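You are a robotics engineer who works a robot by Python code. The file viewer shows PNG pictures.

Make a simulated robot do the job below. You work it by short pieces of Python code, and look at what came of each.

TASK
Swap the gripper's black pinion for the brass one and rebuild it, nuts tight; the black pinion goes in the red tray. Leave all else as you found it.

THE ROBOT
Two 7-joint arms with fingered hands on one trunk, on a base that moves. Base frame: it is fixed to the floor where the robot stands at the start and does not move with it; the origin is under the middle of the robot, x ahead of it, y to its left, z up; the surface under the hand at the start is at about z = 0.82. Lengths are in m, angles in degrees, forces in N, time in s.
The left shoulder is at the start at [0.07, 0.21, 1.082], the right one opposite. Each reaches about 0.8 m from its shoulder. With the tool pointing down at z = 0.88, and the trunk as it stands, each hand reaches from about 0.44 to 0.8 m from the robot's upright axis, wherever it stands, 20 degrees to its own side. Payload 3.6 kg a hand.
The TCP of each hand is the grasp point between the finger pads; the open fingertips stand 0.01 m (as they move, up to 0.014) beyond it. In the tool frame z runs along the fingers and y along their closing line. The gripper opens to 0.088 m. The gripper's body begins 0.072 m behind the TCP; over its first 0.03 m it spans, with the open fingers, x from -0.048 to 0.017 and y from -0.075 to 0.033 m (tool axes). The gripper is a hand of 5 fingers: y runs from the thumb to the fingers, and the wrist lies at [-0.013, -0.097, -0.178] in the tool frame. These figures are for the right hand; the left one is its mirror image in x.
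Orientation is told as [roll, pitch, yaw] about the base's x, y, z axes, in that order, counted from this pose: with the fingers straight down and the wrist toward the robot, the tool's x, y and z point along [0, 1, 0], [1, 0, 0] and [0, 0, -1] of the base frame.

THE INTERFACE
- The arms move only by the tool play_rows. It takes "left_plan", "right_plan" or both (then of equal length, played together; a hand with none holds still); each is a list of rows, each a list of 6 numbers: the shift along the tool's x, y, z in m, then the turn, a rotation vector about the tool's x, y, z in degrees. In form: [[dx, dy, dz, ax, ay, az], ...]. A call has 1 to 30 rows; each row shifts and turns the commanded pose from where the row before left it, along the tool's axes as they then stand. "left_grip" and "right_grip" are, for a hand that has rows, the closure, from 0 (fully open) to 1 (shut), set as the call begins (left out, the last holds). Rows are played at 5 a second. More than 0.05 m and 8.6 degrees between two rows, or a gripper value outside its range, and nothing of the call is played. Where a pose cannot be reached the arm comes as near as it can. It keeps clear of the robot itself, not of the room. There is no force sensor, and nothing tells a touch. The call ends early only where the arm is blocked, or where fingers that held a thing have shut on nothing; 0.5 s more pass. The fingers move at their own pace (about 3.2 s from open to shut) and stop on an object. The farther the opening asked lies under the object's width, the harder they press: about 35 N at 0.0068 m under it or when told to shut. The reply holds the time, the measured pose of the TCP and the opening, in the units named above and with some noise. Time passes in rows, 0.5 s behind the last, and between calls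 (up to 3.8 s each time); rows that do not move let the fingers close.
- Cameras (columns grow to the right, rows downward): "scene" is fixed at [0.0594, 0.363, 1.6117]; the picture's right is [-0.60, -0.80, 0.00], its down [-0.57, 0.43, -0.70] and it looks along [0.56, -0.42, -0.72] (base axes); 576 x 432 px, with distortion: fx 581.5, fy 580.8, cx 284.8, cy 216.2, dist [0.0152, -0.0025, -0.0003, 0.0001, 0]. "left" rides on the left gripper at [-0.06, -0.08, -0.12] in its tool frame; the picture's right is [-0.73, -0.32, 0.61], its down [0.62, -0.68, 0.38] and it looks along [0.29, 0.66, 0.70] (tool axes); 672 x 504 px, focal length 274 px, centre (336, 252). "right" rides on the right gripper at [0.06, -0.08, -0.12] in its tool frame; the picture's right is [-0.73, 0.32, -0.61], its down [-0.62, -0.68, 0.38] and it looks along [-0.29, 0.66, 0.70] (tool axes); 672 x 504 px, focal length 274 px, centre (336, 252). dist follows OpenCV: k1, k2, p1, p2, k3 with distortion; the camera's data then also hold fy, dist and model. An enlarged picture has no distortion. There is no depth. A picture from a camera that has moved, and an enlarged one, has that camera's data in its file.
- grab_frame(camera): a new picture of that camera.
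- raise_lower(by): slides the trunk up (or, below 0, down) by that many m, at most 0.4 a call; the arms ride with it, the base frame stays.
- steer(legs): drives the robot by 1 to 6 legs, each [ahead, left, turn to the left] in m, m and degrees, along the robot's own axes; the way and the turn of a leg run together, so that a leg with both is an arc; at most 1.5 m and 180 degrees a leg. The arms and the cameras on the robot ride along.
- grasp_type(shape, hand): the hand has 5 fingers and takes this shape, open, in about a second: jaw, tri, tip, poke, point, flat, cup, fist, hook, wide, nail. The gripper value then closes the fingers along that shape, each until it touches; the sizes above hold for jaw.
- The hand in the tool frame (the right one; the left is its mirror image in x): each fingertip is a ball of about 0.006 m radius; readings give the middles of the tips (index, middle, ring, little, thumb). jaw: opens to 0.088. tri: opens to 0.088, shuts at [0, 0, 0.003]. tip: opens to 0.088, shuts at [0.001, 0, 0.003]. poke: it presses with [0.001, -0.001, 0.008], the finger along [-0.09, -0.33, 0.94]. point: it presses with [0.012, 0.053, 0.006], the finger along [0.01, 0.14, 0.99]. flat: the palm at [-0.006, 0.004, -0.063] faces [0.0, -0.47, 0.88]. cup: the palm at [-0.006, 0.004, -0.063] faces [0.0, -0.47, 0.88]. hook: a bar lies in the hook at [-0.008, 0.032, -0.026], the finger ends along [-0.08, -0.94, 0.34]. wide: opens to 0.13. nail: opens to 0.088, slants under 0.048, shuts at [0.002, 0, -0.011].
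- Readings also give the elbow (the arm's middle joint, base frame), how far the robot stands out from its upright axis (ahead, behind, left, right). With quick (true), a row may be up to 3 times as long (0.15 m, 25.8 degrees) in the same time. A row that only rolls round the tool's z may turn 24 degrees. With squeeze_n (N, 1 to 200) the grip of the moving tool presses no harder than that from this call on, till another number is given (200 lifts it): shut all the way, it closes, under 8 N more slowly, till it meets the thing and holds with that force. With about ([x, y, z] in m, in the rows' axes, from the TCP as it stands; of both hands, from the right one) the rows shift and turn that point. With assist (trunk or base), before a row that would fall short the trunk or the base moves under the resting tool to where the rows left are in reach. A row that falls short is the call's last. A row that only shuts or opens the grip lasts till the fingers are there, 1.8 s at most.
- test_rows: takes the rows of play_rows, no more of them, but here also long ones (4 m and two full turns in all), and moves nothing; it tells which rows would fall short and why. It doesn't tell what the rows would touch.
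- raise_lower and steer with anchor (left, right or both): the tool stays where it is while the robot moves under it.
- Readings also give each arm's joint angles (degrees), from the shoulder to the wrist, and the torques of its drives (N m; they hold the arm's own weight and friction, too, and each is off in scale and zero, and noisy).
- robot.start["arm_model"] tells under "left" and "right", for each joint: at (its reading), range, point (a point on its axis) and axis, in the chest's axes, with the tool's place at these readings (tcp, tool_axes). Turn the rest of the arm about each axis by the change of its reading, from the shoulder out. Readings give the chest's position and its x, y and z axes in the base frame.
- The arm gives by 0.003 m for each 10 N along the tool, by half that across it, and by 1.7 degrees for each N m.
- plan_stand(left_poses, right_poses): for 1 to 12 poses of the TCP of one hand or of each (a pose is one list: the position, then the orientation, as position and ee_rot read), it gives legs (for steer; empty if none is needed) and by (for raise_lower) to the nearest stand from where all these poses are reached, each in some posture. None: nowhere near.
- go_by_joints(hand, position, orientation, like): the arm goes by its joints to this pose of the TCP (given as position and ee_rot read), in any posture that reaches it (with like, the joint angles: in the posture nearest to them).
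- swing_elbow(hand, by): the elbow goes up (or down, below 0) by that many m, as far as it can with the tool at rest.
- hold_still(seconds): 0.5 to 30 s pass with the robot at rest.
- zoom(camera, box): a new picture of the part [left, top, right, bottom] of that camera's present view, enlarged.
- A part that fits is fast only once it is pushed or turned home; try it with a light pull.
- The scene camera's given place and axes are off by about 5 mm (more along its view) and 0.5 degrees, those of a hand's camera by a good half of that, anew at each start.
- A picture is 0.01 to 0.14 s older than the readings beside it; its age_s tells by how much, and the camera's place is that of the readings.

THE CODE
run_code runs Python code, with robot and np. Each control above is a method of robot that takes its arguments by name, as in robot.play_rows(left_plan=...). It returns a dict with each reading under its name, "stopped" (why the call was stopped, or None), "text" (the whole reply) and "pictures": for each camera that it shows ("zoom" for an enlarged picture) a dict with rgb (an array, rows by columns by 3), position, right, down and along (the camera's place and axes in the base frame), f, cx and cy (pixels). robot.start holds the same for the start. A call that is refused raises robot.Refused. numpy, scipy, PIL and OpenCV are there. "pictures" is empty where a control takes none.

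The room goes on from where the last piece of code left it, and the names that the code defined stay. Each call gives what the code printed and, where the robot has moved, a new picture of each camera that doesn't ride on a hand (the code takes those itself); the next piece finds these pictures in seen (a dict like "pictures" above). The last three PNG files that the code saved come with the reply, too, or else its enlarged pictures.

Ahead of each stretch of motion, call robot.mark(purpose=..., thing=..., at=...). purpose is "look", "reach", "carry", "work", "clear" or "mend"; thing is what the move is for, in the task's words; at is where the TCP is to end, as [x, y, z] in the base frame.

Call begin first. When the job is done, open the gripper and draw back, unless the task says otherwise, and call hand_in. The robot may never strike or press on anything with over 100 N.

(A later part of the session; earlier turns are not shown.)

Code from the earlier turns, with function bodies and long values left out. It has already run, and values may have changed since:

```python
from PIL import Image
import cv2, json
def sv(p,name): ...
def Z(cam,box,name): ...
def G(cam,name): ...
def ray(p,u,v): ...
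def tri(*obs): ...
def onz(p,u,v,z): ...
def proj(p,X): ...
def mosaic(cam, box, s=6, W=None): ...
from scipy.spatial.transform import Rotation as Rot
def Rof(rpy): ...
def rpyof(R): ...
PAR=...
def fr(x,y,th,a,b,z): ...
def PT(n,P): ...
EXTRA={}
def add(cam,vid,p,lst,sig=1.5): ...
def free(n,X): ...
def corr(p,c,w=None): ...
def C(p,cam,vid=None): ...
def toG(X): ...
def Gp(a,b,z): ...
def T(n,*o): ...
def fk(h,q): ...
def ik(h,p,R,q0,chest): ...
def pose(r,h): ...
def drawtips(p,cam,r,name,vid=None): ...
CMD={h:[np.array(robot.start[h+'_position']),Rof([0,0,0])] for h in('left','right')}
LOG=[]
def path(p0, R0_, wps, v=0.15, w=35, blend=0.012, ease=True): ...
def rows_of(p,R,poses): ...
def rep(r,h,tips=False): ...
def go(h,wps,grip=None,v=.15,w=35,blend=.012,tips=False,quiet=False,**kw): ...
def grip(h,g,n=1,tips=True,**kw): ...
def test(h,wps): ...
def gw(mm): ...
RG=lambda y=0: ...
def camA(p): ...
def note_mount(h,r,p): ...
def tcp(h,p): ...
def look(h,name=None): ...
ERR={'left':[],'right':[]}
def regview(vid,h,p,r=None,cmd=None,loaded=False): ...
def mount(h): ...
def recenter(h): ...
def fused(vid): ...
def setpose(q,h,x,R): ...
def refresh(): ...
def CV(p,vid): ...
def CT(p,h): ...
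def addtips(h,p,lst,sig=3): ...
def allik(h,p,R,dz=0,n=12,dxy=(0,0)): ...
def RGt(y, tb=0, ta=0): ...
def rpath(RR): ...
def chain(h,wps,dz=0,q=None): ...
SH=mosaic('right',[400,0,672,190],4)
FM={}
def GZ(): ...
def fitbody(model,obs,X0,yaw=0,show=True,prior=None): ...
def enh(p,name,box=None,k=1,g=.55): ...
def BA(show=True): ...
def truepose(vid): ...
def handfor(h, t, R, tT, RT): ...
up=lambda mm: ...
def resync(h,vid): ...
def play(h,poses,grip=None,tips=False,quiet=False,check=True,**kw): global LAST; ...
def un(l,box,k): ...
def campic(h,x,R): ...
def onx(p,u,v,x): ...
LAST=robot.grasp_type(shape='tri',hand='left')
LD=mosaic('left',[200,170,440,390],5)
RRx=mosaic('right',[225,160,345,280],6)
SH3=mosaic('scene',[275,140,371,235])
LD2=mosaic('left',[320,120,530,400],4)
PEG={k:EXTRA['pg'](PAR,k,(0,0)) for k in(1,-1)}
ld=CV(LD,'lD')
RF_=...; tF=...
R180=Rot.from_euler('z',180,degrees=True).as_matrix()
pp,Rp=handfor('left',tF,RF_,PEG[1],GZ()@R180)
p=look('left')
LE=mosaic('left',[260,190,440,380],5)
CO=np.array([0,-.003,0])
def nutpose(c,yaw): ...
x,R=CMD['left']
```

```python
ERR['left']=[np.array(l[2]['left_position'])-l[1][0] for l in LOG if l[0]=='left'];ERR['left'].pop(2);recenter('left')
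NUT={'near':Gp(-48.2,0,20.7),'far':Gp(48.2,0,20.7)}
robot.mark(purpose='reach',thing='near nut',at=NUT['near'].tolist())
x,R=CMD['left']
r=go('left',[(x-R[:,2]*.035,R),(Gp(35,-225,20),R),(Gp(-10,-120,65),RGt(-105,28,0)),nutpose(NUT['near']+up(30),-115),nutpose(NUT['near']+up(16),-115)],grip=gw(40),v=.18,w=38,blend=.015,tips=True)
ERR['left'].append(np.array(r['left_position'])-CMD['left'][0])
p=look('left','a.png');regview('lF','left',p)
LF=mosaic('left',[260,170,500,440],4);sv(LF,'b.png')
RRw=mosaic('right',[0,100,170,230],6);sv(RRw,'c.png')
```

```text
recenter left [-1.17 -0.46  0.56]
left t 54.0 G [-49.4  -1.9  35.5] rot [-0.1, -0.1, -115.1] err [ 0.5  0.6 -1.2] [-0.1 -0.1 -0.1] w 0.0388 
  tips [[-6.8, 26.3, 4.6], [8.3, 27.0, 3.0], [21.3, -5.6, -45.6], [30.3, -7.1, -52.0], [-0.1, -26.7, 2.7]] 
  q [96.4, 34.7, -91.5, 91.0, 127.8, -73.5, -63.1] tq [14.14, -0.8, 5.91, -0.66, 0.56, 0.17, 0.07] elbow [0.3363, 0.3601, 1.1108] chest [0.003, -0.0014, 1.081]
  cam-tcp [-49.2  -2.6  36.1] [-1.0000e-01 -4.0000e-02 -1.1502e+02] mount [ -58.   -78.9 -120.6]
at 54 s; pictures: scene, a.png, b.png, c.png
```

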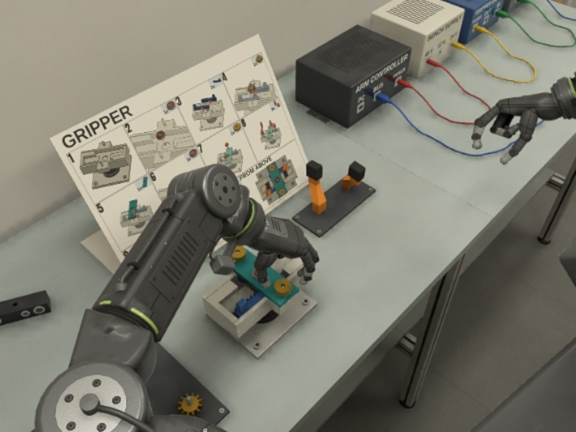

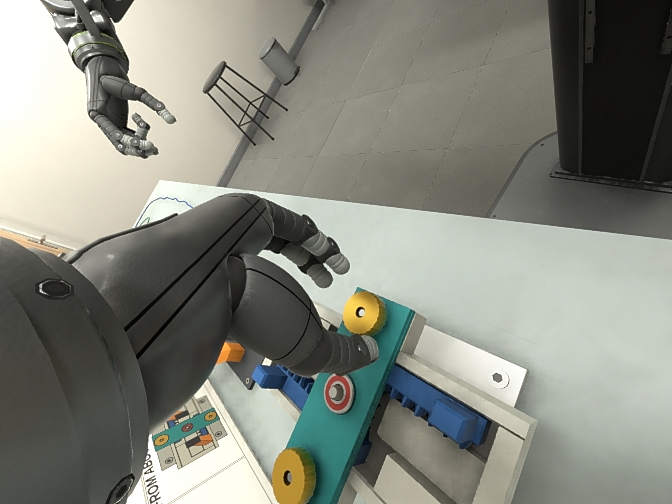

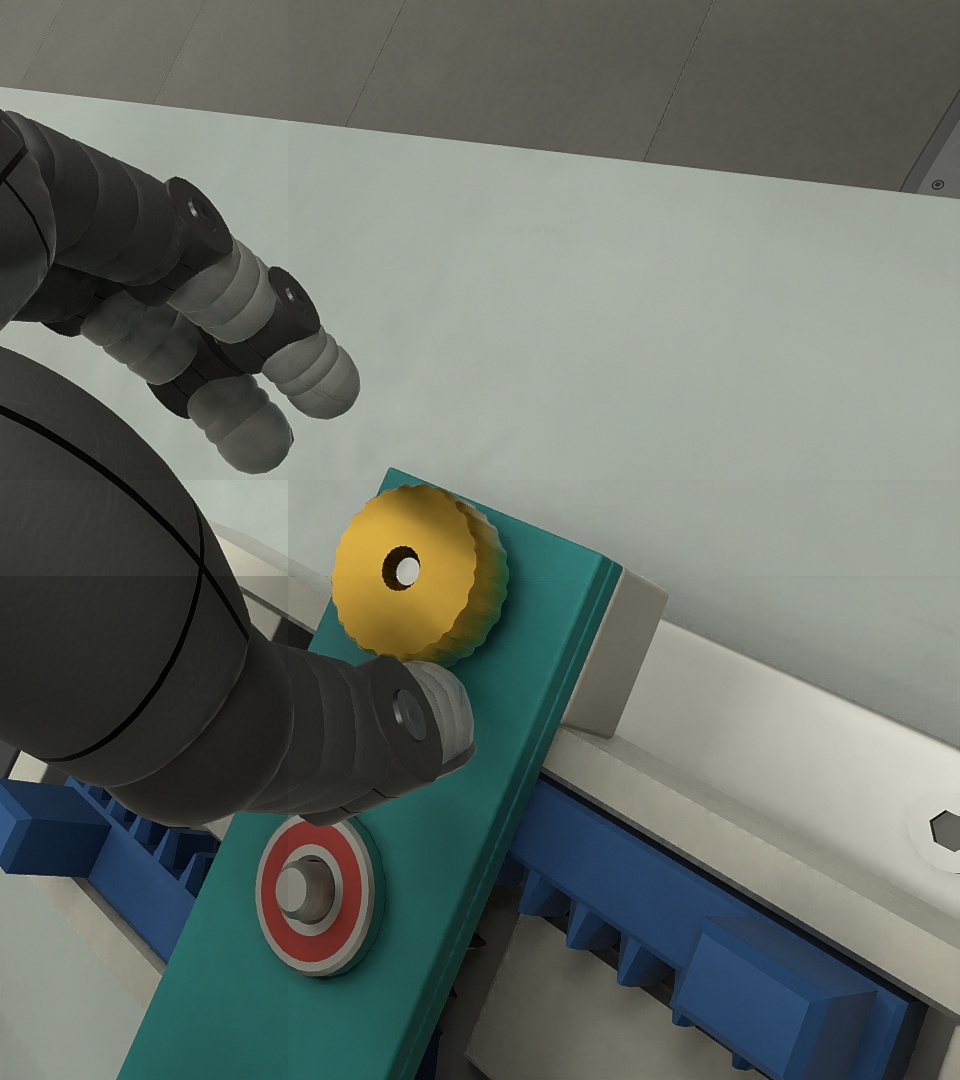

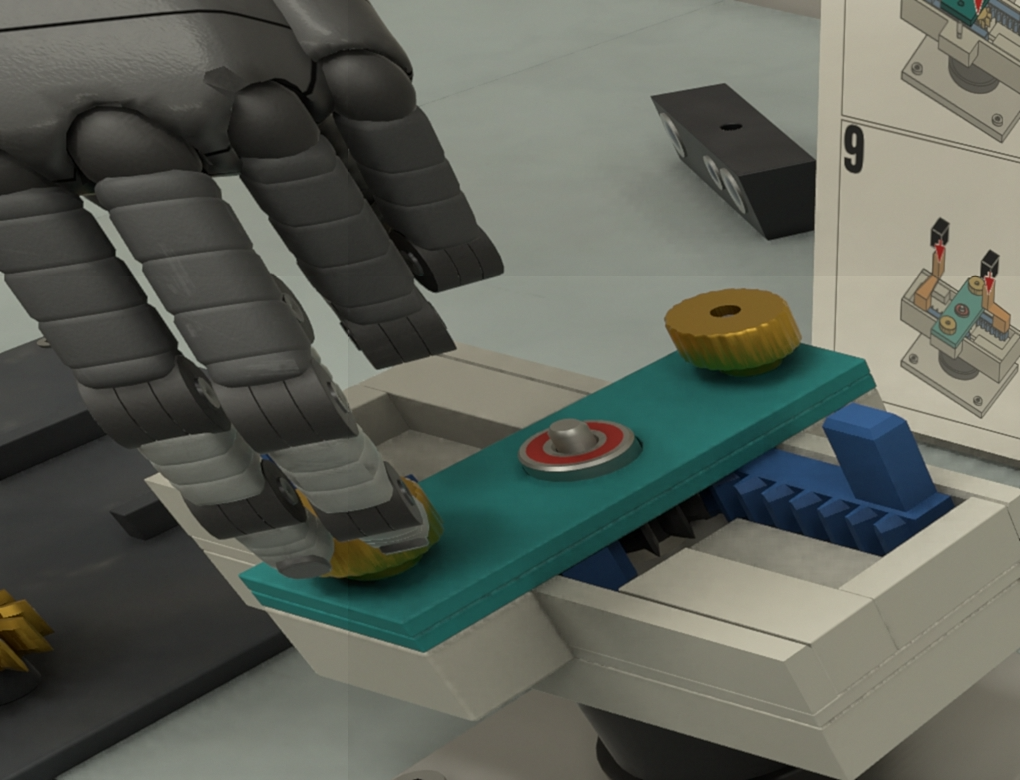

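```python
add('left','lF',LF,[(('cover',-1,-1),390,467),(('cover',-1,1),603,554),(('nut',-1,0),401,568)])
add('left','lF',p,[(('screw',-1,1),497,377.5),(('nut',1,0),287.5,477.5),(('body',-1,1),529,426)],1.2)
addtips('left',LF,[([-.0068,.0263,.004],323,381),([.0076,.0268,.003],255,436)],3)
BA();NUT={'near':Gp(-48.2,0,20.9),'far':Gp(48.2,0,20.9)}
print(toG(truepose('lF')[0])-toG(CMD['left'][0]))
r=go('left',[nutpose(NUT['near'],-115)],v=.05,quiet=True)
r=grip('left',1,6,squeeze_n=25)
p=look('left');regview('lG','left',p,loaded=True)
LG=mosaic('left',[280,220,420,370],5);sv(LG,'b.png')
S4=mosaic('scene',[235,240,331,322]);sv(S4,'c.png')
```

```text
cx=0.5202±0.0005, cy=0.0627±0.0003, th=9.5032±0.0809, ba=0.0369±0.0001, bb=0.0849±0.0002, zb=0.9087±0.0004, ca=0.0615±0.0001, cb=0.0208±0.0001, zc=0.9164±0.0004, sa=0.0460±0.0002, sb=0.0559±0.0001, zs=0.8335±0.0006, na=0.0480±0.0001, zn=0.9308±0.0004, zsh=0.9242±0.0005, lx=0.4773±0.0007, ly=0.3189±0.0007, lth=9.4608±0.1021, la=0.0819±0.0002, lb=0.0968±0.0003, zp=0.8263±0.0005, rx=0.6334±0.0005, ry=-0.1918±0.0003, rth=9.4862±0.0984, ra=0.0270±0.0001, rb=0.0770±0.0002, brass.x=0.4393±0.0007, brass.y=0.2436±0.0006, brass.z=0.8627±0.0015, pga=0.0098±0.0001, pgb=0.0426±0.0001, pha=0.0048±0.0001, phb=0.0068±0.0001, pgo=-0.0076±0.0001
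scene [-2.4 -4.5 -2.9] [-0.42  0.18  0.17]
left [ 1.1 -1.8  1.3] [-0.32 -0.24 -0.09]
right [-2.5  1.1 -4.1] [-0.19 -0.1   0.1 ]
rms 0.6961493126719395
rA ('cover', 1, -1) [0.1 4.5]
rA ('cover', -1, -1) [0.6 3.4]
righttool ('T', (0, -0.05, 0.0015), 0) [  4.2 -15.9]
rE ('cover', -1, -1) [-4.3 -0.6]
righttool ('T', (-0.0066, 0.0239, 0.003), 0) [-7.1  1.3]
rR ('cover', -1, -1) [-4.9 -0.7]
l0 true-fused [ 0.4 -0.6 -0.6] [-0.05 -0.   -0.04]
lA true-fused [0.1 0.  0.3] [-0.06 -0.04  0.03]
lD true-fused [-0.8  0.8 -0.1] [ 0.02 -0.02  0.01]
lF true-fused [ 1.   0.1 -0.1] [ 0.01 -0.04  0.07]
r0 true-fused [ 0.4  0.2 -0.2] [ 0.04 -0.02 -0.01]
rA true-fused [-0.4 -0.2  0.4] [ 0.01 -0.   -0.01]
rB true-fused [-0.7  0.3 -0.3] [0.02 0.04 0.01]
rE true-fused [-0.1 -0.2  0.4] [-0.09  0.03  0.03]
rH true-fused [0.1 0.7 0.5] [ 0.05 -0.02 -0.01]
rI true-fused [ 0.4 -0.5 -0.1] [-0.04 -0.01 -0.01]
rJ true-fused [-0.1  0.3 -0.4] [ 0.01  0.03 -0.01]
rK true-fused [ 0.4 -0.1 -0.3] [-0.03 -0.   -0.01]
rR true-fused [-0.5 -0.7  0.2] [ 0.02 -0.   -0.01]
[ 1.2  0.2 -0.5]
left t 58.1 G [-48.8  -3.8  21. ] rot [-0.2, -0.2, -115.0] err [ 1.1 -1.3  0.1] [-0.2 -0.2 -0. ] w 0.0125 
  tips [[-8.2, 11.1, 3.6], [8.0, 8.0, 1.9], [21.1, -5.1, -54.5], [31.1, -5.2, -58.9], [2.2, -19.3, 1.7]] 
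  q [94.8, 34.8, -91.9, 91.3, 126.6, -72.3, -63.5] tq [14.25, 0.28, 5.56, 0.35, 0.76, -0.94, 0.21] elbow [0.3371, 0.3578, 1.103] chest [0.0033, -0.0015, 1.0819]
  cam-tcp [-48.8  -3.6  21.5] [-2.3000e-01 -9.0000e-02 -1.1495e+02] mount [ -58.8  -79.5 -120.7]
at 58 s; pictures: scene, b.png, c.png
```

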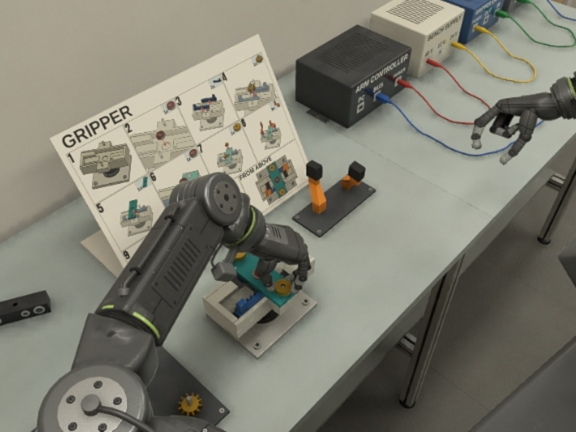

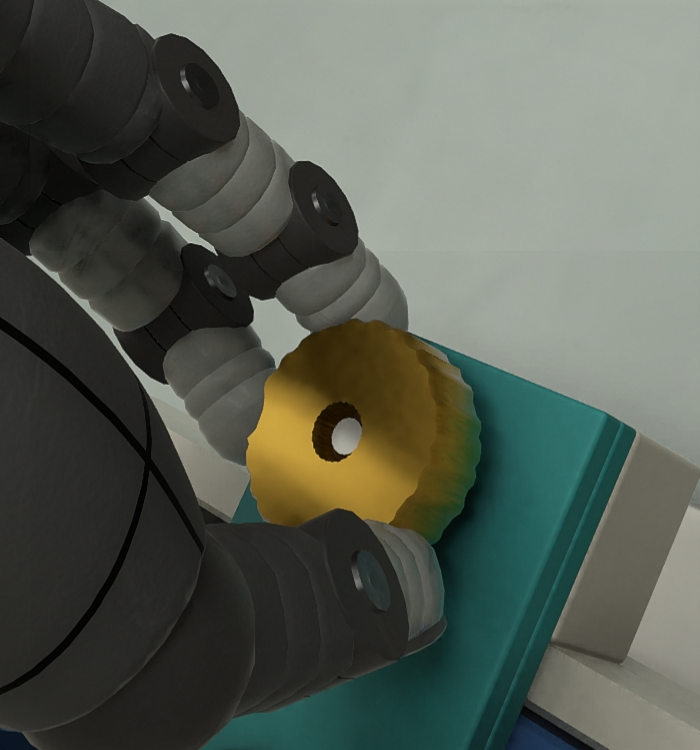

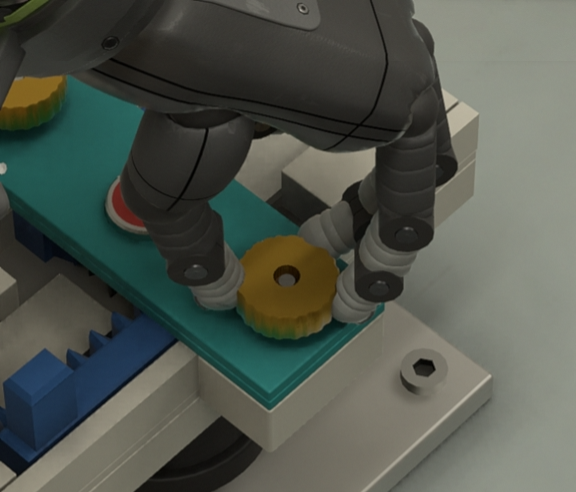

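```python
CMD['left'][0]=CMD['left'][0]+GZ()@np.array([.0013,-.0002,-.0004]);ERR['left']=[np.zeros(3)]*3
def yaw_of(h='left'): return rpyof(CMD[h][1])[2]
def circ(r,h='left'):
    P_=np.array(r[h+'_fingertips'])[[0,1,4],:2]*1000
    c=np.linalg.solve(2*(P_[1:]-P_[0]),(P_[1:]**2).sum(1)-(P_[0]**2).sum());return c.round(1),np.linalg.norm(P_[0]-c).round(1)
def wrench(r,h,ref):
    # rough outside wrench on the hand from drive torques less a reference
    x,R,pts,axs=fk(h,r[h+'_joint angles']);J=np.c_[np.cross(axs,x-pts),axs]
    d=np.array(r[h+'_joint torques'])-ref;W=1/np.array([.5,.4,.3,.25,.08,.08,.05])
    return np.linalg.lstsq(J*W[:,None],-d*W,rcond=None)[0].round(2)
robot.mark(purpose='work',thing='near nut',at=NUT['near'].tolist())
r=play('left',[nutpose(NUT['near'],y) for y in(-112,-107,-100,-92,-84,-77)],tips=True);print(circ(r))
p=look('left')
LG2=mosaic('left',[280,220,420,370],5);sv(LG2,'b.png')
S5=mosaic('scene',[235,240,331,322]);sv(S5,'c.png')
try: print(robot.test_rows(left_plan=[[0,0,0,0,0,-15]]*3,about=CO.tolist())['text'][:100])
except Exception as e: print(e)
```

```text
left t 59.9 G [-45.6  -2.8  21.3] rot [-0.3, -0.2, -76.9] err [2.4 0.2 0.4] [-0.3 -0.2  0.1] w 0.0119 
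  tips [[-9.2, 11.1, 3.7], [10.9, 7.8, 1.7], [21.0, -2.8, -55.7], [30.8, -4.7, -58.6], [2.9, -19.4, 1.9]] 
  q [102.3, 43.1, -100.4, 108.3, 108.2, -49.4, -17.0] tq [12.58, -3.05, 6.19, 1.93, 1.57, 0.19, 0.32] elbow [0.3082, 0.4023, 1.1264] chest [0.0041, 0.0001, 1.0817]
(array([-1.3, -3.4]), np.float64(16.5))
  cam-tcp [-45.9  -2.4  21.6] [ -0.33  -0.25 -76.9 ] mount [ -58.9  -80.2 -120.3]
every row is in reach
left fingertips at the last pose, as now bent (base frame): [[0.478, 0.039, 0.
at 60 s; pictures: scene, b.png, c.png
```

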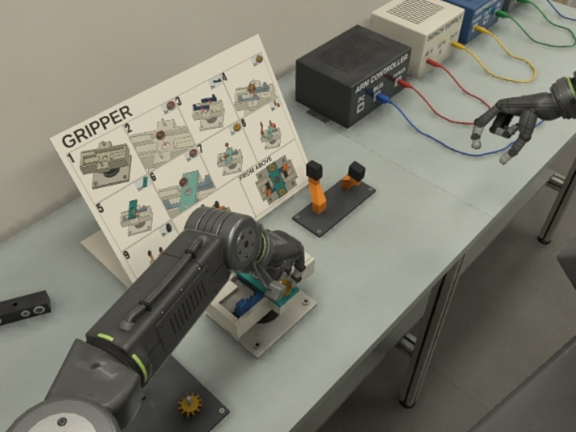

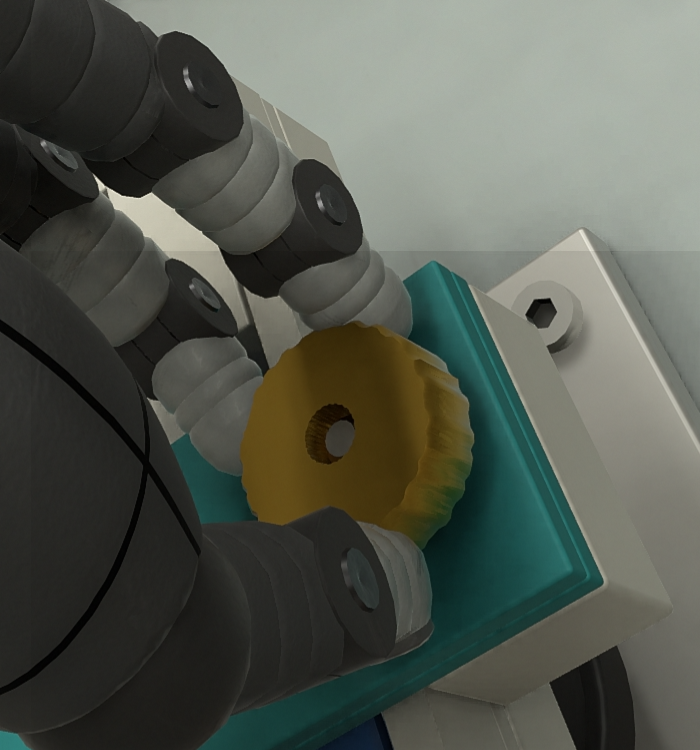

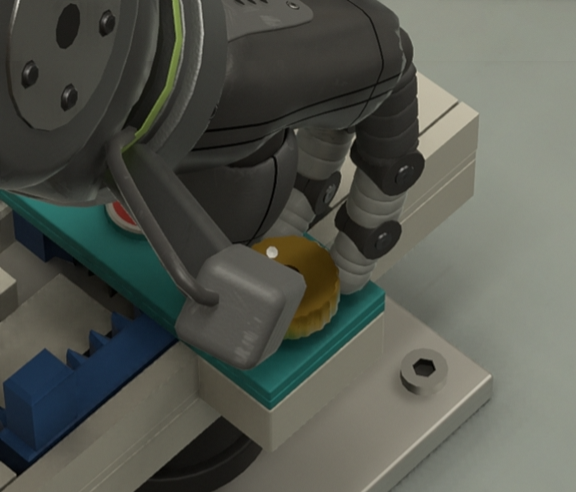

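```python
def turn(h,y1,step=14,grip=None,pre=0,quiet=False,tips=False,**kw):
    global LAST
    x,R=CMD[h];c=x+R@CO;d=y1-yaw_of(h);n=int(np.ceil(abs(d)/step+1));w=np.ones(n)
    if n>2: w[0]=.5;w[-1]=.5
    rows=[[0,0,0,0,0,0]]*pre+[[0,0,0,0,0,float(-d*k/w.sum())] for k in w]
    a={h+'_plan':rows,'about':CO.tolist()}
    t=robot.test_rows(**a)['text']
    if not t.startswith('every row'): print(t);raise RuntimeError('would fall short')
    if grip is not None: a[h+'_grip']=float(grip)
    r=robot.play_rows(**a,**kw);LAST=r
    R2=R@Rot.from_euler('z',-d,degrees=True).as_matrix();CMD[h]=[c-R2@CO,R2];LOG.append((h,CMD[h],{k:v for k,v in r.items() if k!='pictures'}))
    if r['stopped']: rep(r,h,True);raise RuntimeError('stopped')
    if not quiet: rep(r,h,tips)
    return r
r=turn('left',65,tips=True,squeeze_n=14);print(circ(r))
p=look('left');LG2=mosaic('left',[280,220,420,370],5);sv(LG2,'a.png')
r=grip('left',gw(38),3)
p=look('left');regview('lH','left',p);LH=mosaic('left',[280,220,460,420],5);sv(LH,'b.png')
RRw=mosaic('right',[0,130,170,230],6);sv(RRw,'c.png')
```

```text
left t 62.8 G [-49.8   4.8  21.7] rot [0.5, 0.1, 64.6] err [-3.3  2.3  0.8] [ 0.5  0.1 -0.4] w 0.0141 
  tips [[-7.2, 12.1, 4.0], [7.2, 10.4, 3.8], [21.0, -2.8, -55.7], [30.8, -4.7, -58.6], [0.3, -18.9, 2.2]] 
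  q [133.7, -0.4, -133.5, 102.5, 110.1, -78.3, 143.6] tq [12.9, 1.8, 4.85, -5.99, -1.08, 1.12, 0.26] elbow [0.3031, 0.1855, 1.2797] chest [0.0017, -0.001, 1.0814]
(array([-1.7, -3. ]), np.float64(16.1))
  cam-tcp [-47.4   3.4  21.6] [ 3.800e-01 -4.000e-02  6.461e+01] mount [ -61.4  -79.7 -119.9]
left t 64.7 G [-48.7   1.3  21.1] rot [0.3, 0.3, 64.8] err [-2.2 -1.2  0.2] [ 0.3  0.3 -0.2] w 0.0388 
  tips [[-6.7, 24.3, 4.8], [7.6, 24.7, 3.5], [21.2, -6.3, -47.1], [30.8, -6.7, -53.7], [0.5, -26.0, 0.6]] 
  q [133.7, -0.5, -133.4, 102.3, 110.2, -78.2, 143.7] tq [12.39, 2.63, 2.98, -3.32, -0.3, -0.38, 0.04] elbow [0.3062, 0.1857, 1.2807] chest [0.0023, -0.0021, 1.0823]
  cam-tcp [-46.6   0.8  21.7] [2.400e-01 5.000e-02 6.471e+01] mount [ -60.9  -79.5 -120.4]
at 65 s; pictures: scene, a.png, b.png, c.png
```

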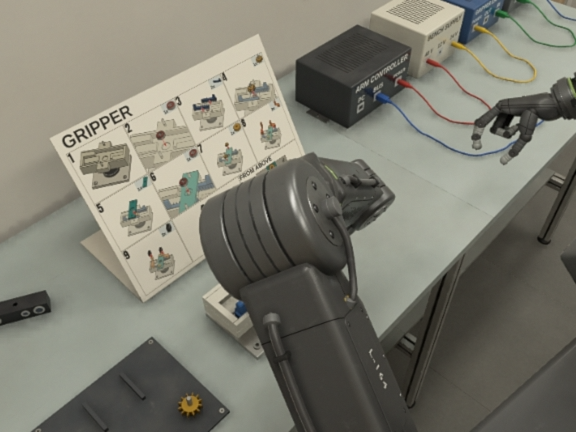

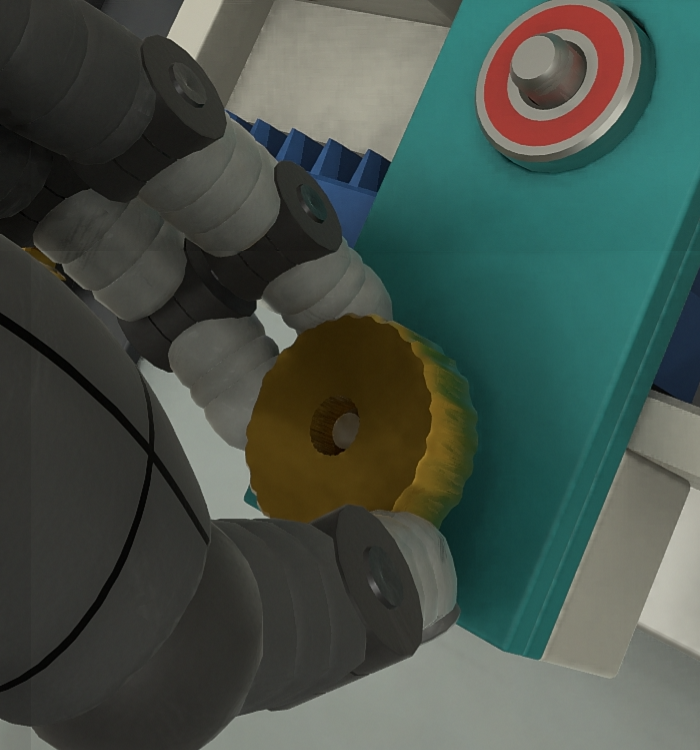

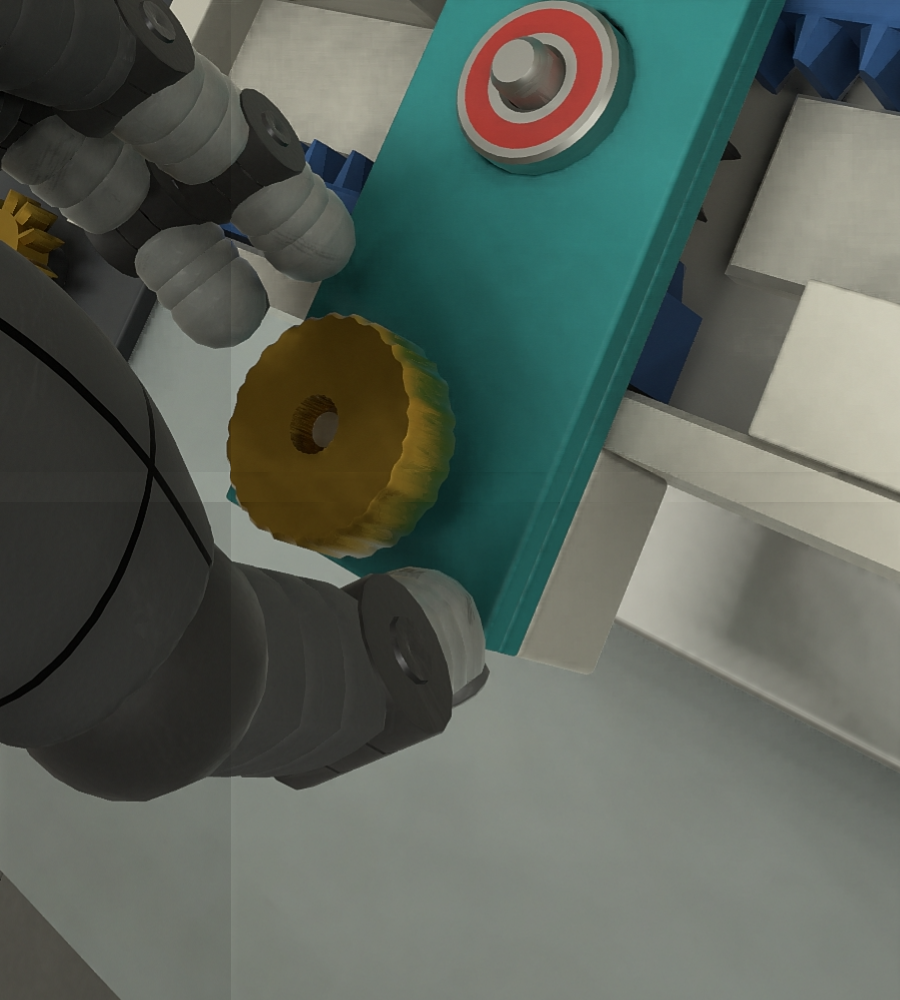

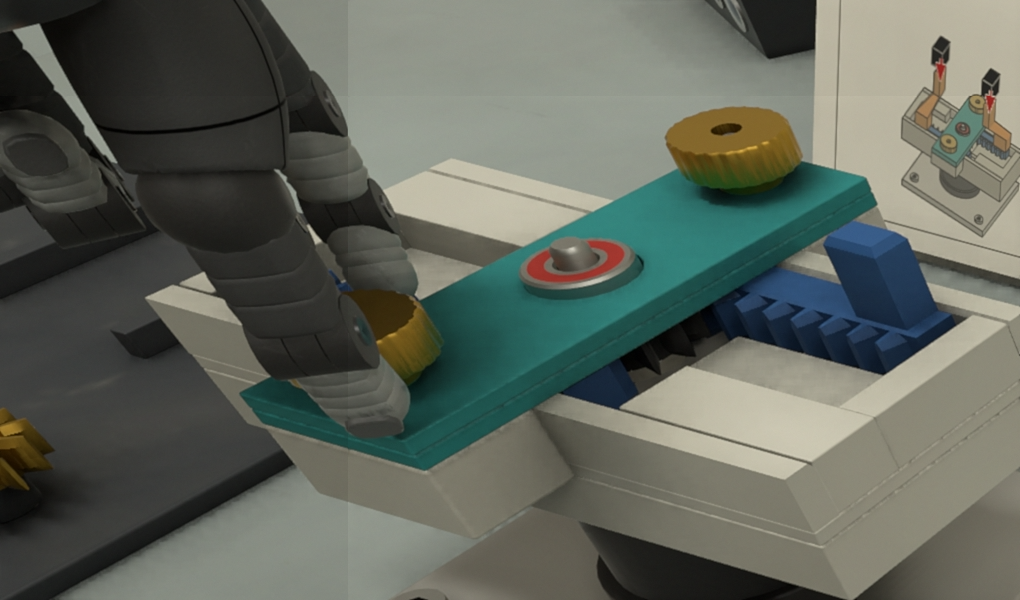

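```python
p=G('right','c.png')
A1=mosaic('right',[180,10,292,150],6);enh(A1,'a.png',None,1.4,1)
enh(SH,'b.png',[640,100,920,360],4,1)
```

```text
at 65 s; pictures: c.png, a.png, b.png
```

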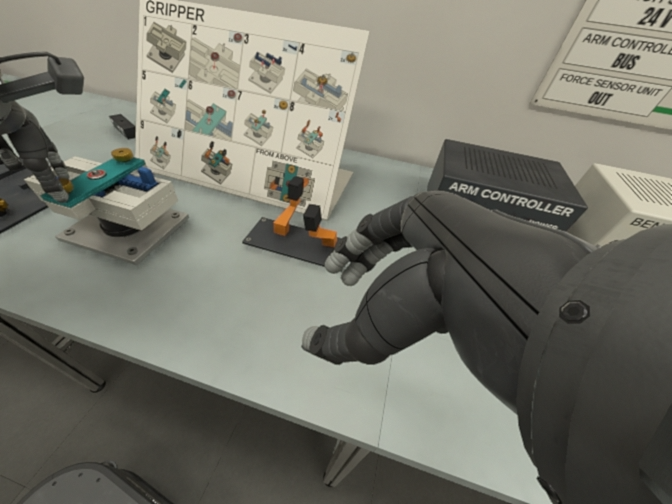

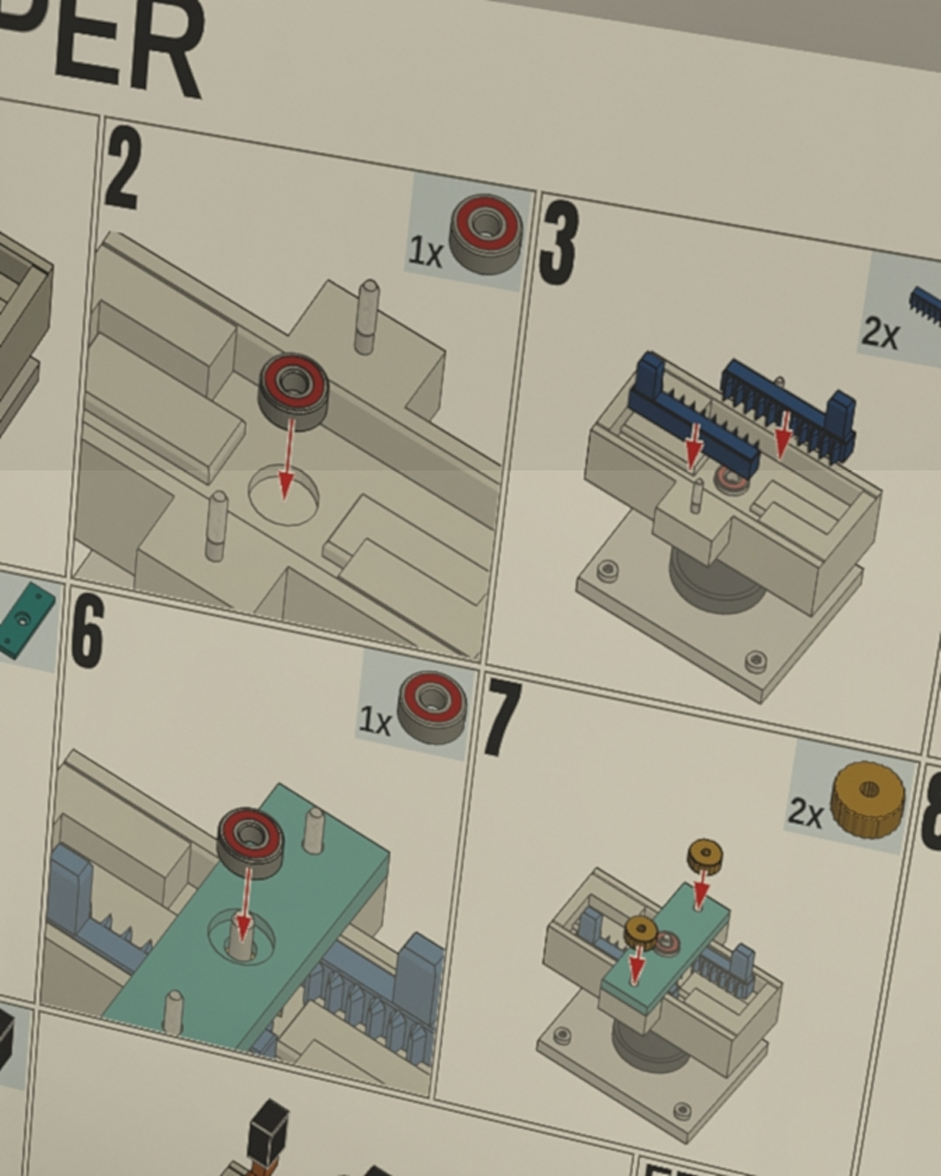

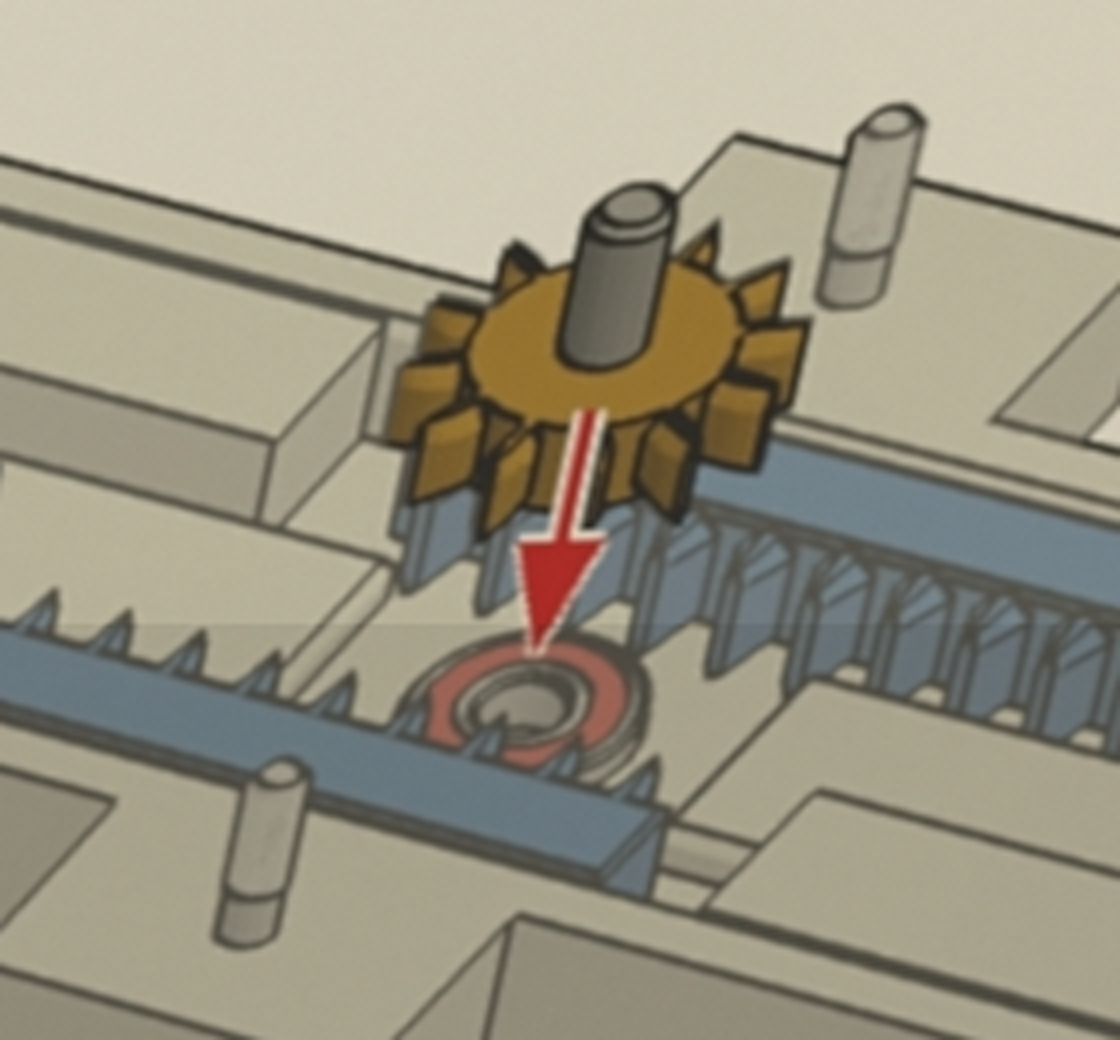

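```python
CO=np.array([0,-.0015,0]);CG=np.array([-.002,-.0033,0])
def turn(h,c0,c1,y1,co,step=14,grip=None,pre=0,quiet=False,tips=False,**kw):
    # turn about the upright through c0 to yaw y1; the first row brings the point co to c0, the last to c1
    global LAST
    x,R=CMD[h];d=y1-yaw_of(h);sg=np.sign(d);e=min(7.5,abs(d)/2);n=int(np.ceil((abs(d)-2*e)/step-1e-9))
    ang=[e*sg]+[(d-2*e*sg)/max(n,1)]*n+[e*sg];rows=[[0.]*6]*pre;c=x+R@co
    for i,a_ in enumerate(ang):
        tg=c0 if i==0 else c1 if i==len(ang)-1 else c
        rows.append([*map(float,R.T@(tg-c)),0.,0.,float(-a_)]);c=tg;R=R@Rot.from_euler('z',-a_,degrees=True).as_matrix()
    a={h+'_plan':rows,'about':co.tolist()}
    t=robot.test_rows(**a)['text']
    if not t.startswith('every row'): print(t);raise RuntimeError('would fall short')
    if grip is not None: a[h+'_grip']=float(grip)
    r=robot.play_rows(**a,**kw);LAST=r
    CMD[h]=[c-R@co,R];LOG.append((h,CMD[h],{k:v for k,v in r.items() if k!='pictures'}))
    if r['stopped']: rep(r,h,True);raise RuntimeError('stopped')
    if not quiet: rep(r,h,tips)
    return r
def nutpic(): return robot.zoom(camera='left',box=[296,266,408,350])['pictures']['zoom']
def strip(ps,name,cols=3,g=.7,crop=None):
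    ims=[(255*(p['rgb']/255.)**g).astype('uint8') for p in ps]
    if crop: ims=[i[crop[1]:crop[3],crop[0]:crop[2]] for i in ims]
    while len(ims)%cols: ims.append(ims[0]*0)
    Image.fromarray(np.vstack([np.hstack(ims[i:i+cols]) for i in range(0,len(ims),cols)])).save(name)
def unscrew(c,rise,y0=-115,y1=65,sq=12,lift=1.6):
    cc=c+up(rise)
    r=turn('left',cc,cc,y0,CO,step=18,grip=gw(39),pre=1 if LAST['left_width']<.03 else 0);a=nutpic()
    r=turn('left',cc+up(.3),cc+up(.5+lift),y1,CG,step=15,grip=1,pre=1,squeeze_n=sq,tips=True);print(circ(r));b=nutpic()
    return [a,b]
NP=unscrew(NUT['near'],.5);strip(NP,'a.png',2)
RRw=mosaic('right',[0,130,170,230],6);sv(RRw,'c.png')
```

```text
left t 67.7 G [-49.9  -1.8  22.5] rot [-0.3, 0.0, -115.2] err [-0.9 -0.6  1.1] [-0.3  0.  -0.2] w 0.0396 
left t 72.1 G [-49.4   3.2  24. ] rot [0.1, 0.2, 65.0] err [-1.4 -0.7  0.5] [0.1 0.2 0. ] w 0.016 
  tips [[-8.0, 13.1, 4.3], [7.7, 12.3, 3.5], [20.6, -3.8, -55.3], [30.8, -5.2, -59.5], [-0.7, -18.8, 3.3]] 
  q [134.7, -0.8, -134.0, 102.8, 111.0, -77.5, 143.7] tq [13.5, 2.58, 3.12, -3.45, -0.11, -0.89, 0.04] elbow [0.3011, 0.1848, 1.2806] chest [0.0037, -0.001, 1.0814]
(array([-0.9, -2.1]), np.float64(16.7))
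at 72 s; pictures: scene, a.png, c.png
```

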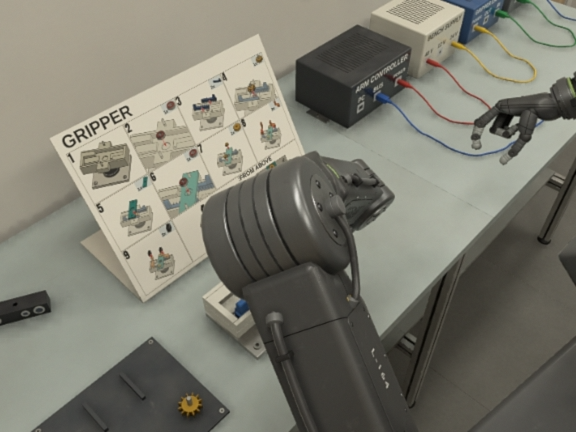

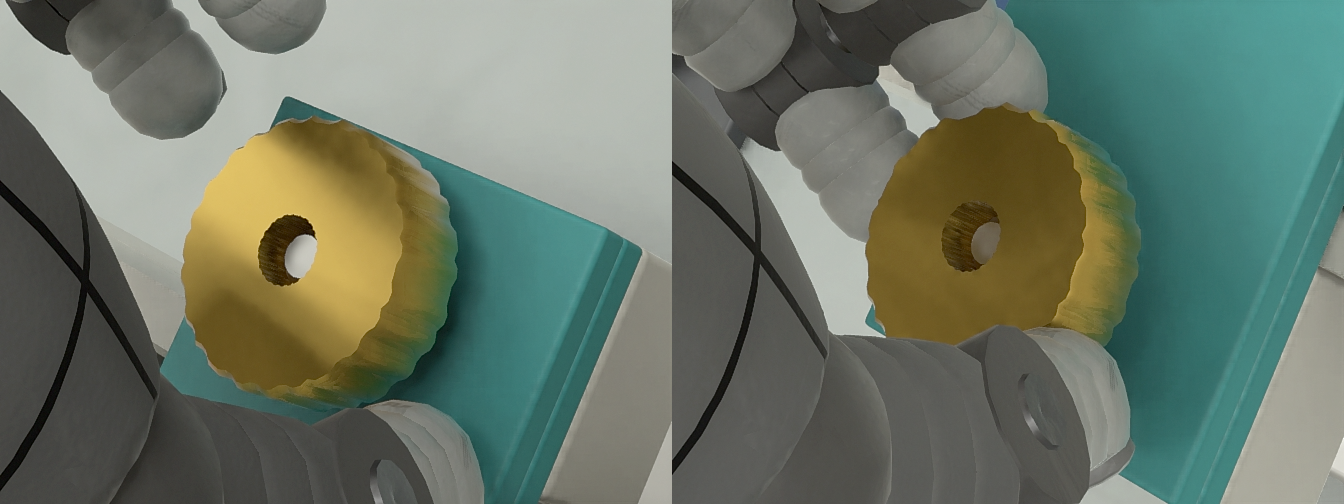

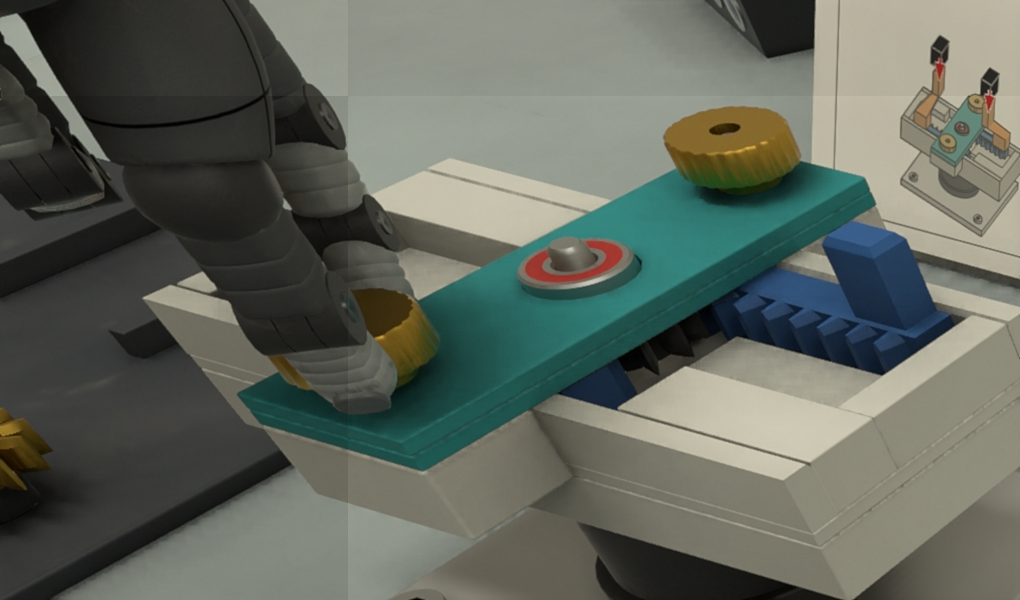

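```python
NP+=unscrew(NUT['near'],.6,lift=2);strip(NP,'a.png',2)
```

```text
left t 76.4 G [-50.2  -1.4  22. ] rot [-0.1, -0.2, -115.2] err [-1.2 -0.2  0.5] [-0.1 -0.2 -0.2] w 0.0379 
left t 80.8 G [-47.8   2.7  22.9] rot [-0.1, -0.2, 65.5] err [ 0.2 -1.2 -1.1] [-0.1 -0.2  0.5] w 0.015 
  tips [[-8.1, 10.9, 3.9], [7.0, 10.5, 3.4], [20.5, -6.4, -53.9], [29.5, -5.8, -59.4], [-0.2, -18.4, 2.3]] 
  q [135.1, -1.4, -134.6, 102.9, 111.4, -77.1, 144.2] tq [13.27, 2.45, 3.32, -2.7, 0.45, -1.06, -0.09] elbow [0.3006, 0.1846, 1.2842] chest [0.0032, -0.001, 1.0812]
(array([-0.9, -2.9]), np.float64(15.5))
at 81 s; pictures: scene, a.png
```

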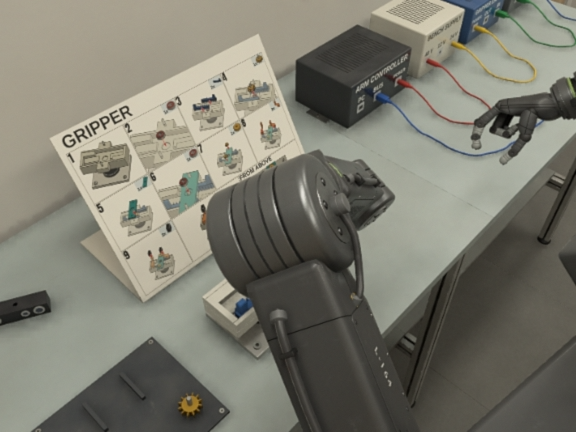

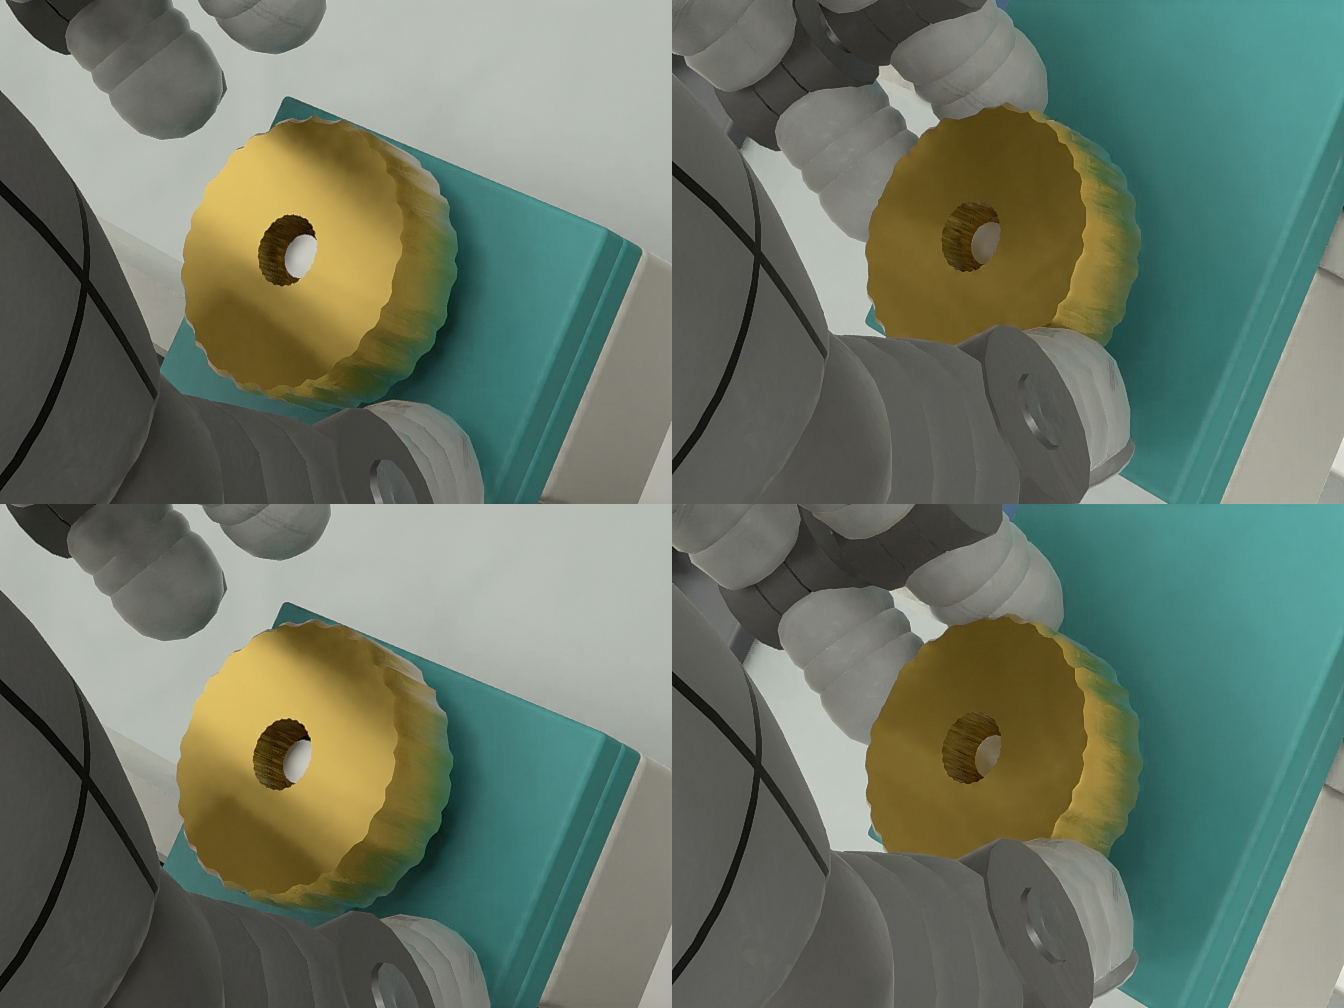

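```python
NP+=unscrew(NUT['near'],1.2,lift=2);strip(NP[1::2],'a.png',3,crop=[170,80,490,400])
```

```text
left t 84.9 G [-50.9  -1.2  24.3] rot [-0.1, -0.2, -115.2] err [-1.9  0.   2.2] [-0.1 -0.2 -0.2] w 0.0398 
left t 89.7 G [-48.5   1.9  23.5] rot [0.0, 0.1, 65.3] err [-0.5 -2.  -1.1] [0.  0.1 0.3] w 0.016 
  tips [[-7.0, 11.7, 3.8], [7.2, 12.1, 3.2], [21.5, -3.9, -54.4], [31.1, -4.2, -60.3], [-0.8, -19.5, 2.0]] 
  q [134.2, -0.3, -133.4, 102.6, 110.5, -78.4, 144.2] tq [13.17, 2.45, 3.51, -3.27, 0.23, -0.93, 0.01] elbow [0.3013, 0.1856, 1.2823] chest [0.0046, -0.0013, 1.0811]
(array([ 0.5, -3. ]), np.float64(16.5))
at 90 s; pictures: scene, a.png
```

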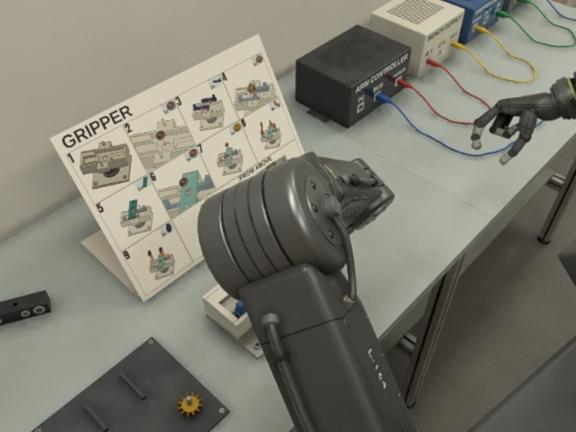

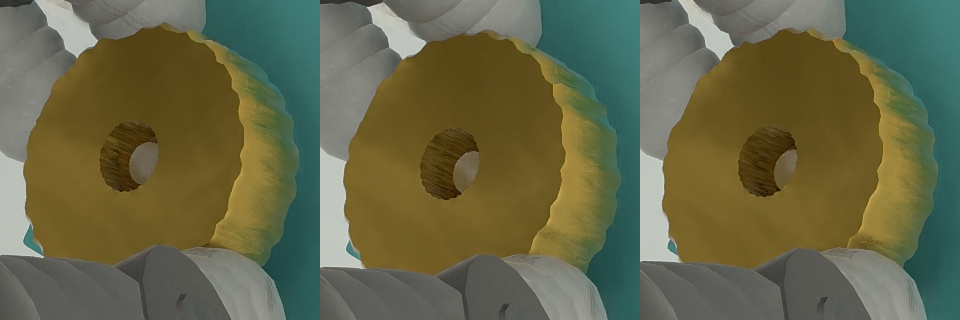

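```python
def rpic(box=[24,136,136,220]): return robot.zoom(camera='right',box=box)['pictures']['zoom']
def ymask(p):
    h=cv2.cvtColor(p['rgb'],cv2.COLOR_RGB2HSV).astype(float);return (h[...,0]>14)&(h[...,0]<32)&(h[...,1]>120)&(h[...,2]>35)
def topy(p,x0,x1,y0,y1):
    m=ymask(p)[y0:y1,x0:x1];m=cv2.morphologyEx(m.astype('uint8'),cv2.MORPH_OPEN,np.ones((3,3)));return y0+np.mean(m.argmax(0))
def nrise():
    p=rpic();return p,round(topy(p,235,255,200,300)-topy(p,560,600,40,120),1)
a,h0=nrise()
NP+=unscrew(NUT['near'],1.7,lift=2);strip(NP[1::2],'a.png',4,crop=[170,80,490,400])
b,h1=nrise();print(h0,h1);strip([a,b],'b.png',2)
```

```text
left t 93.9 G [-50.5  -2.1  24. ] rot [-0.1, -0.1, -115.0] err [-1.5 -0.9  1.4] [-0.1 -0.1  0. ] w 0.0391 
left t 98.5 G [-47.5   3.3  25.4] rot [0.0, -0.1, 65.3] err [ 0.5 -0.6  0.3] [ 0.  -0.1  0.3] w 0.0147 
  tips [[-8.3, 12.1, 4.1], [7.5, 11.4, 4.4], [20.7, -3.4, -55.2], [31.4, -5.0, -59.9], [0.1, -18.6, 2.8]] 
  q [135.1, -1.0, -134.3, 102.7, 111.3, -77.5, 143.8] tq [12.86, 2.39, 3.32, -2.78, 0.4, -0.96, -0.04] elbow [0.2989, 0.1834, 1.2828] chest [0.003, -0.0014, 1.0821]
(array([-1. , -2.4]), np.float64(16.2))
178.7 177.7
at 98 s; pictures: scene, a.png, b.png
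```

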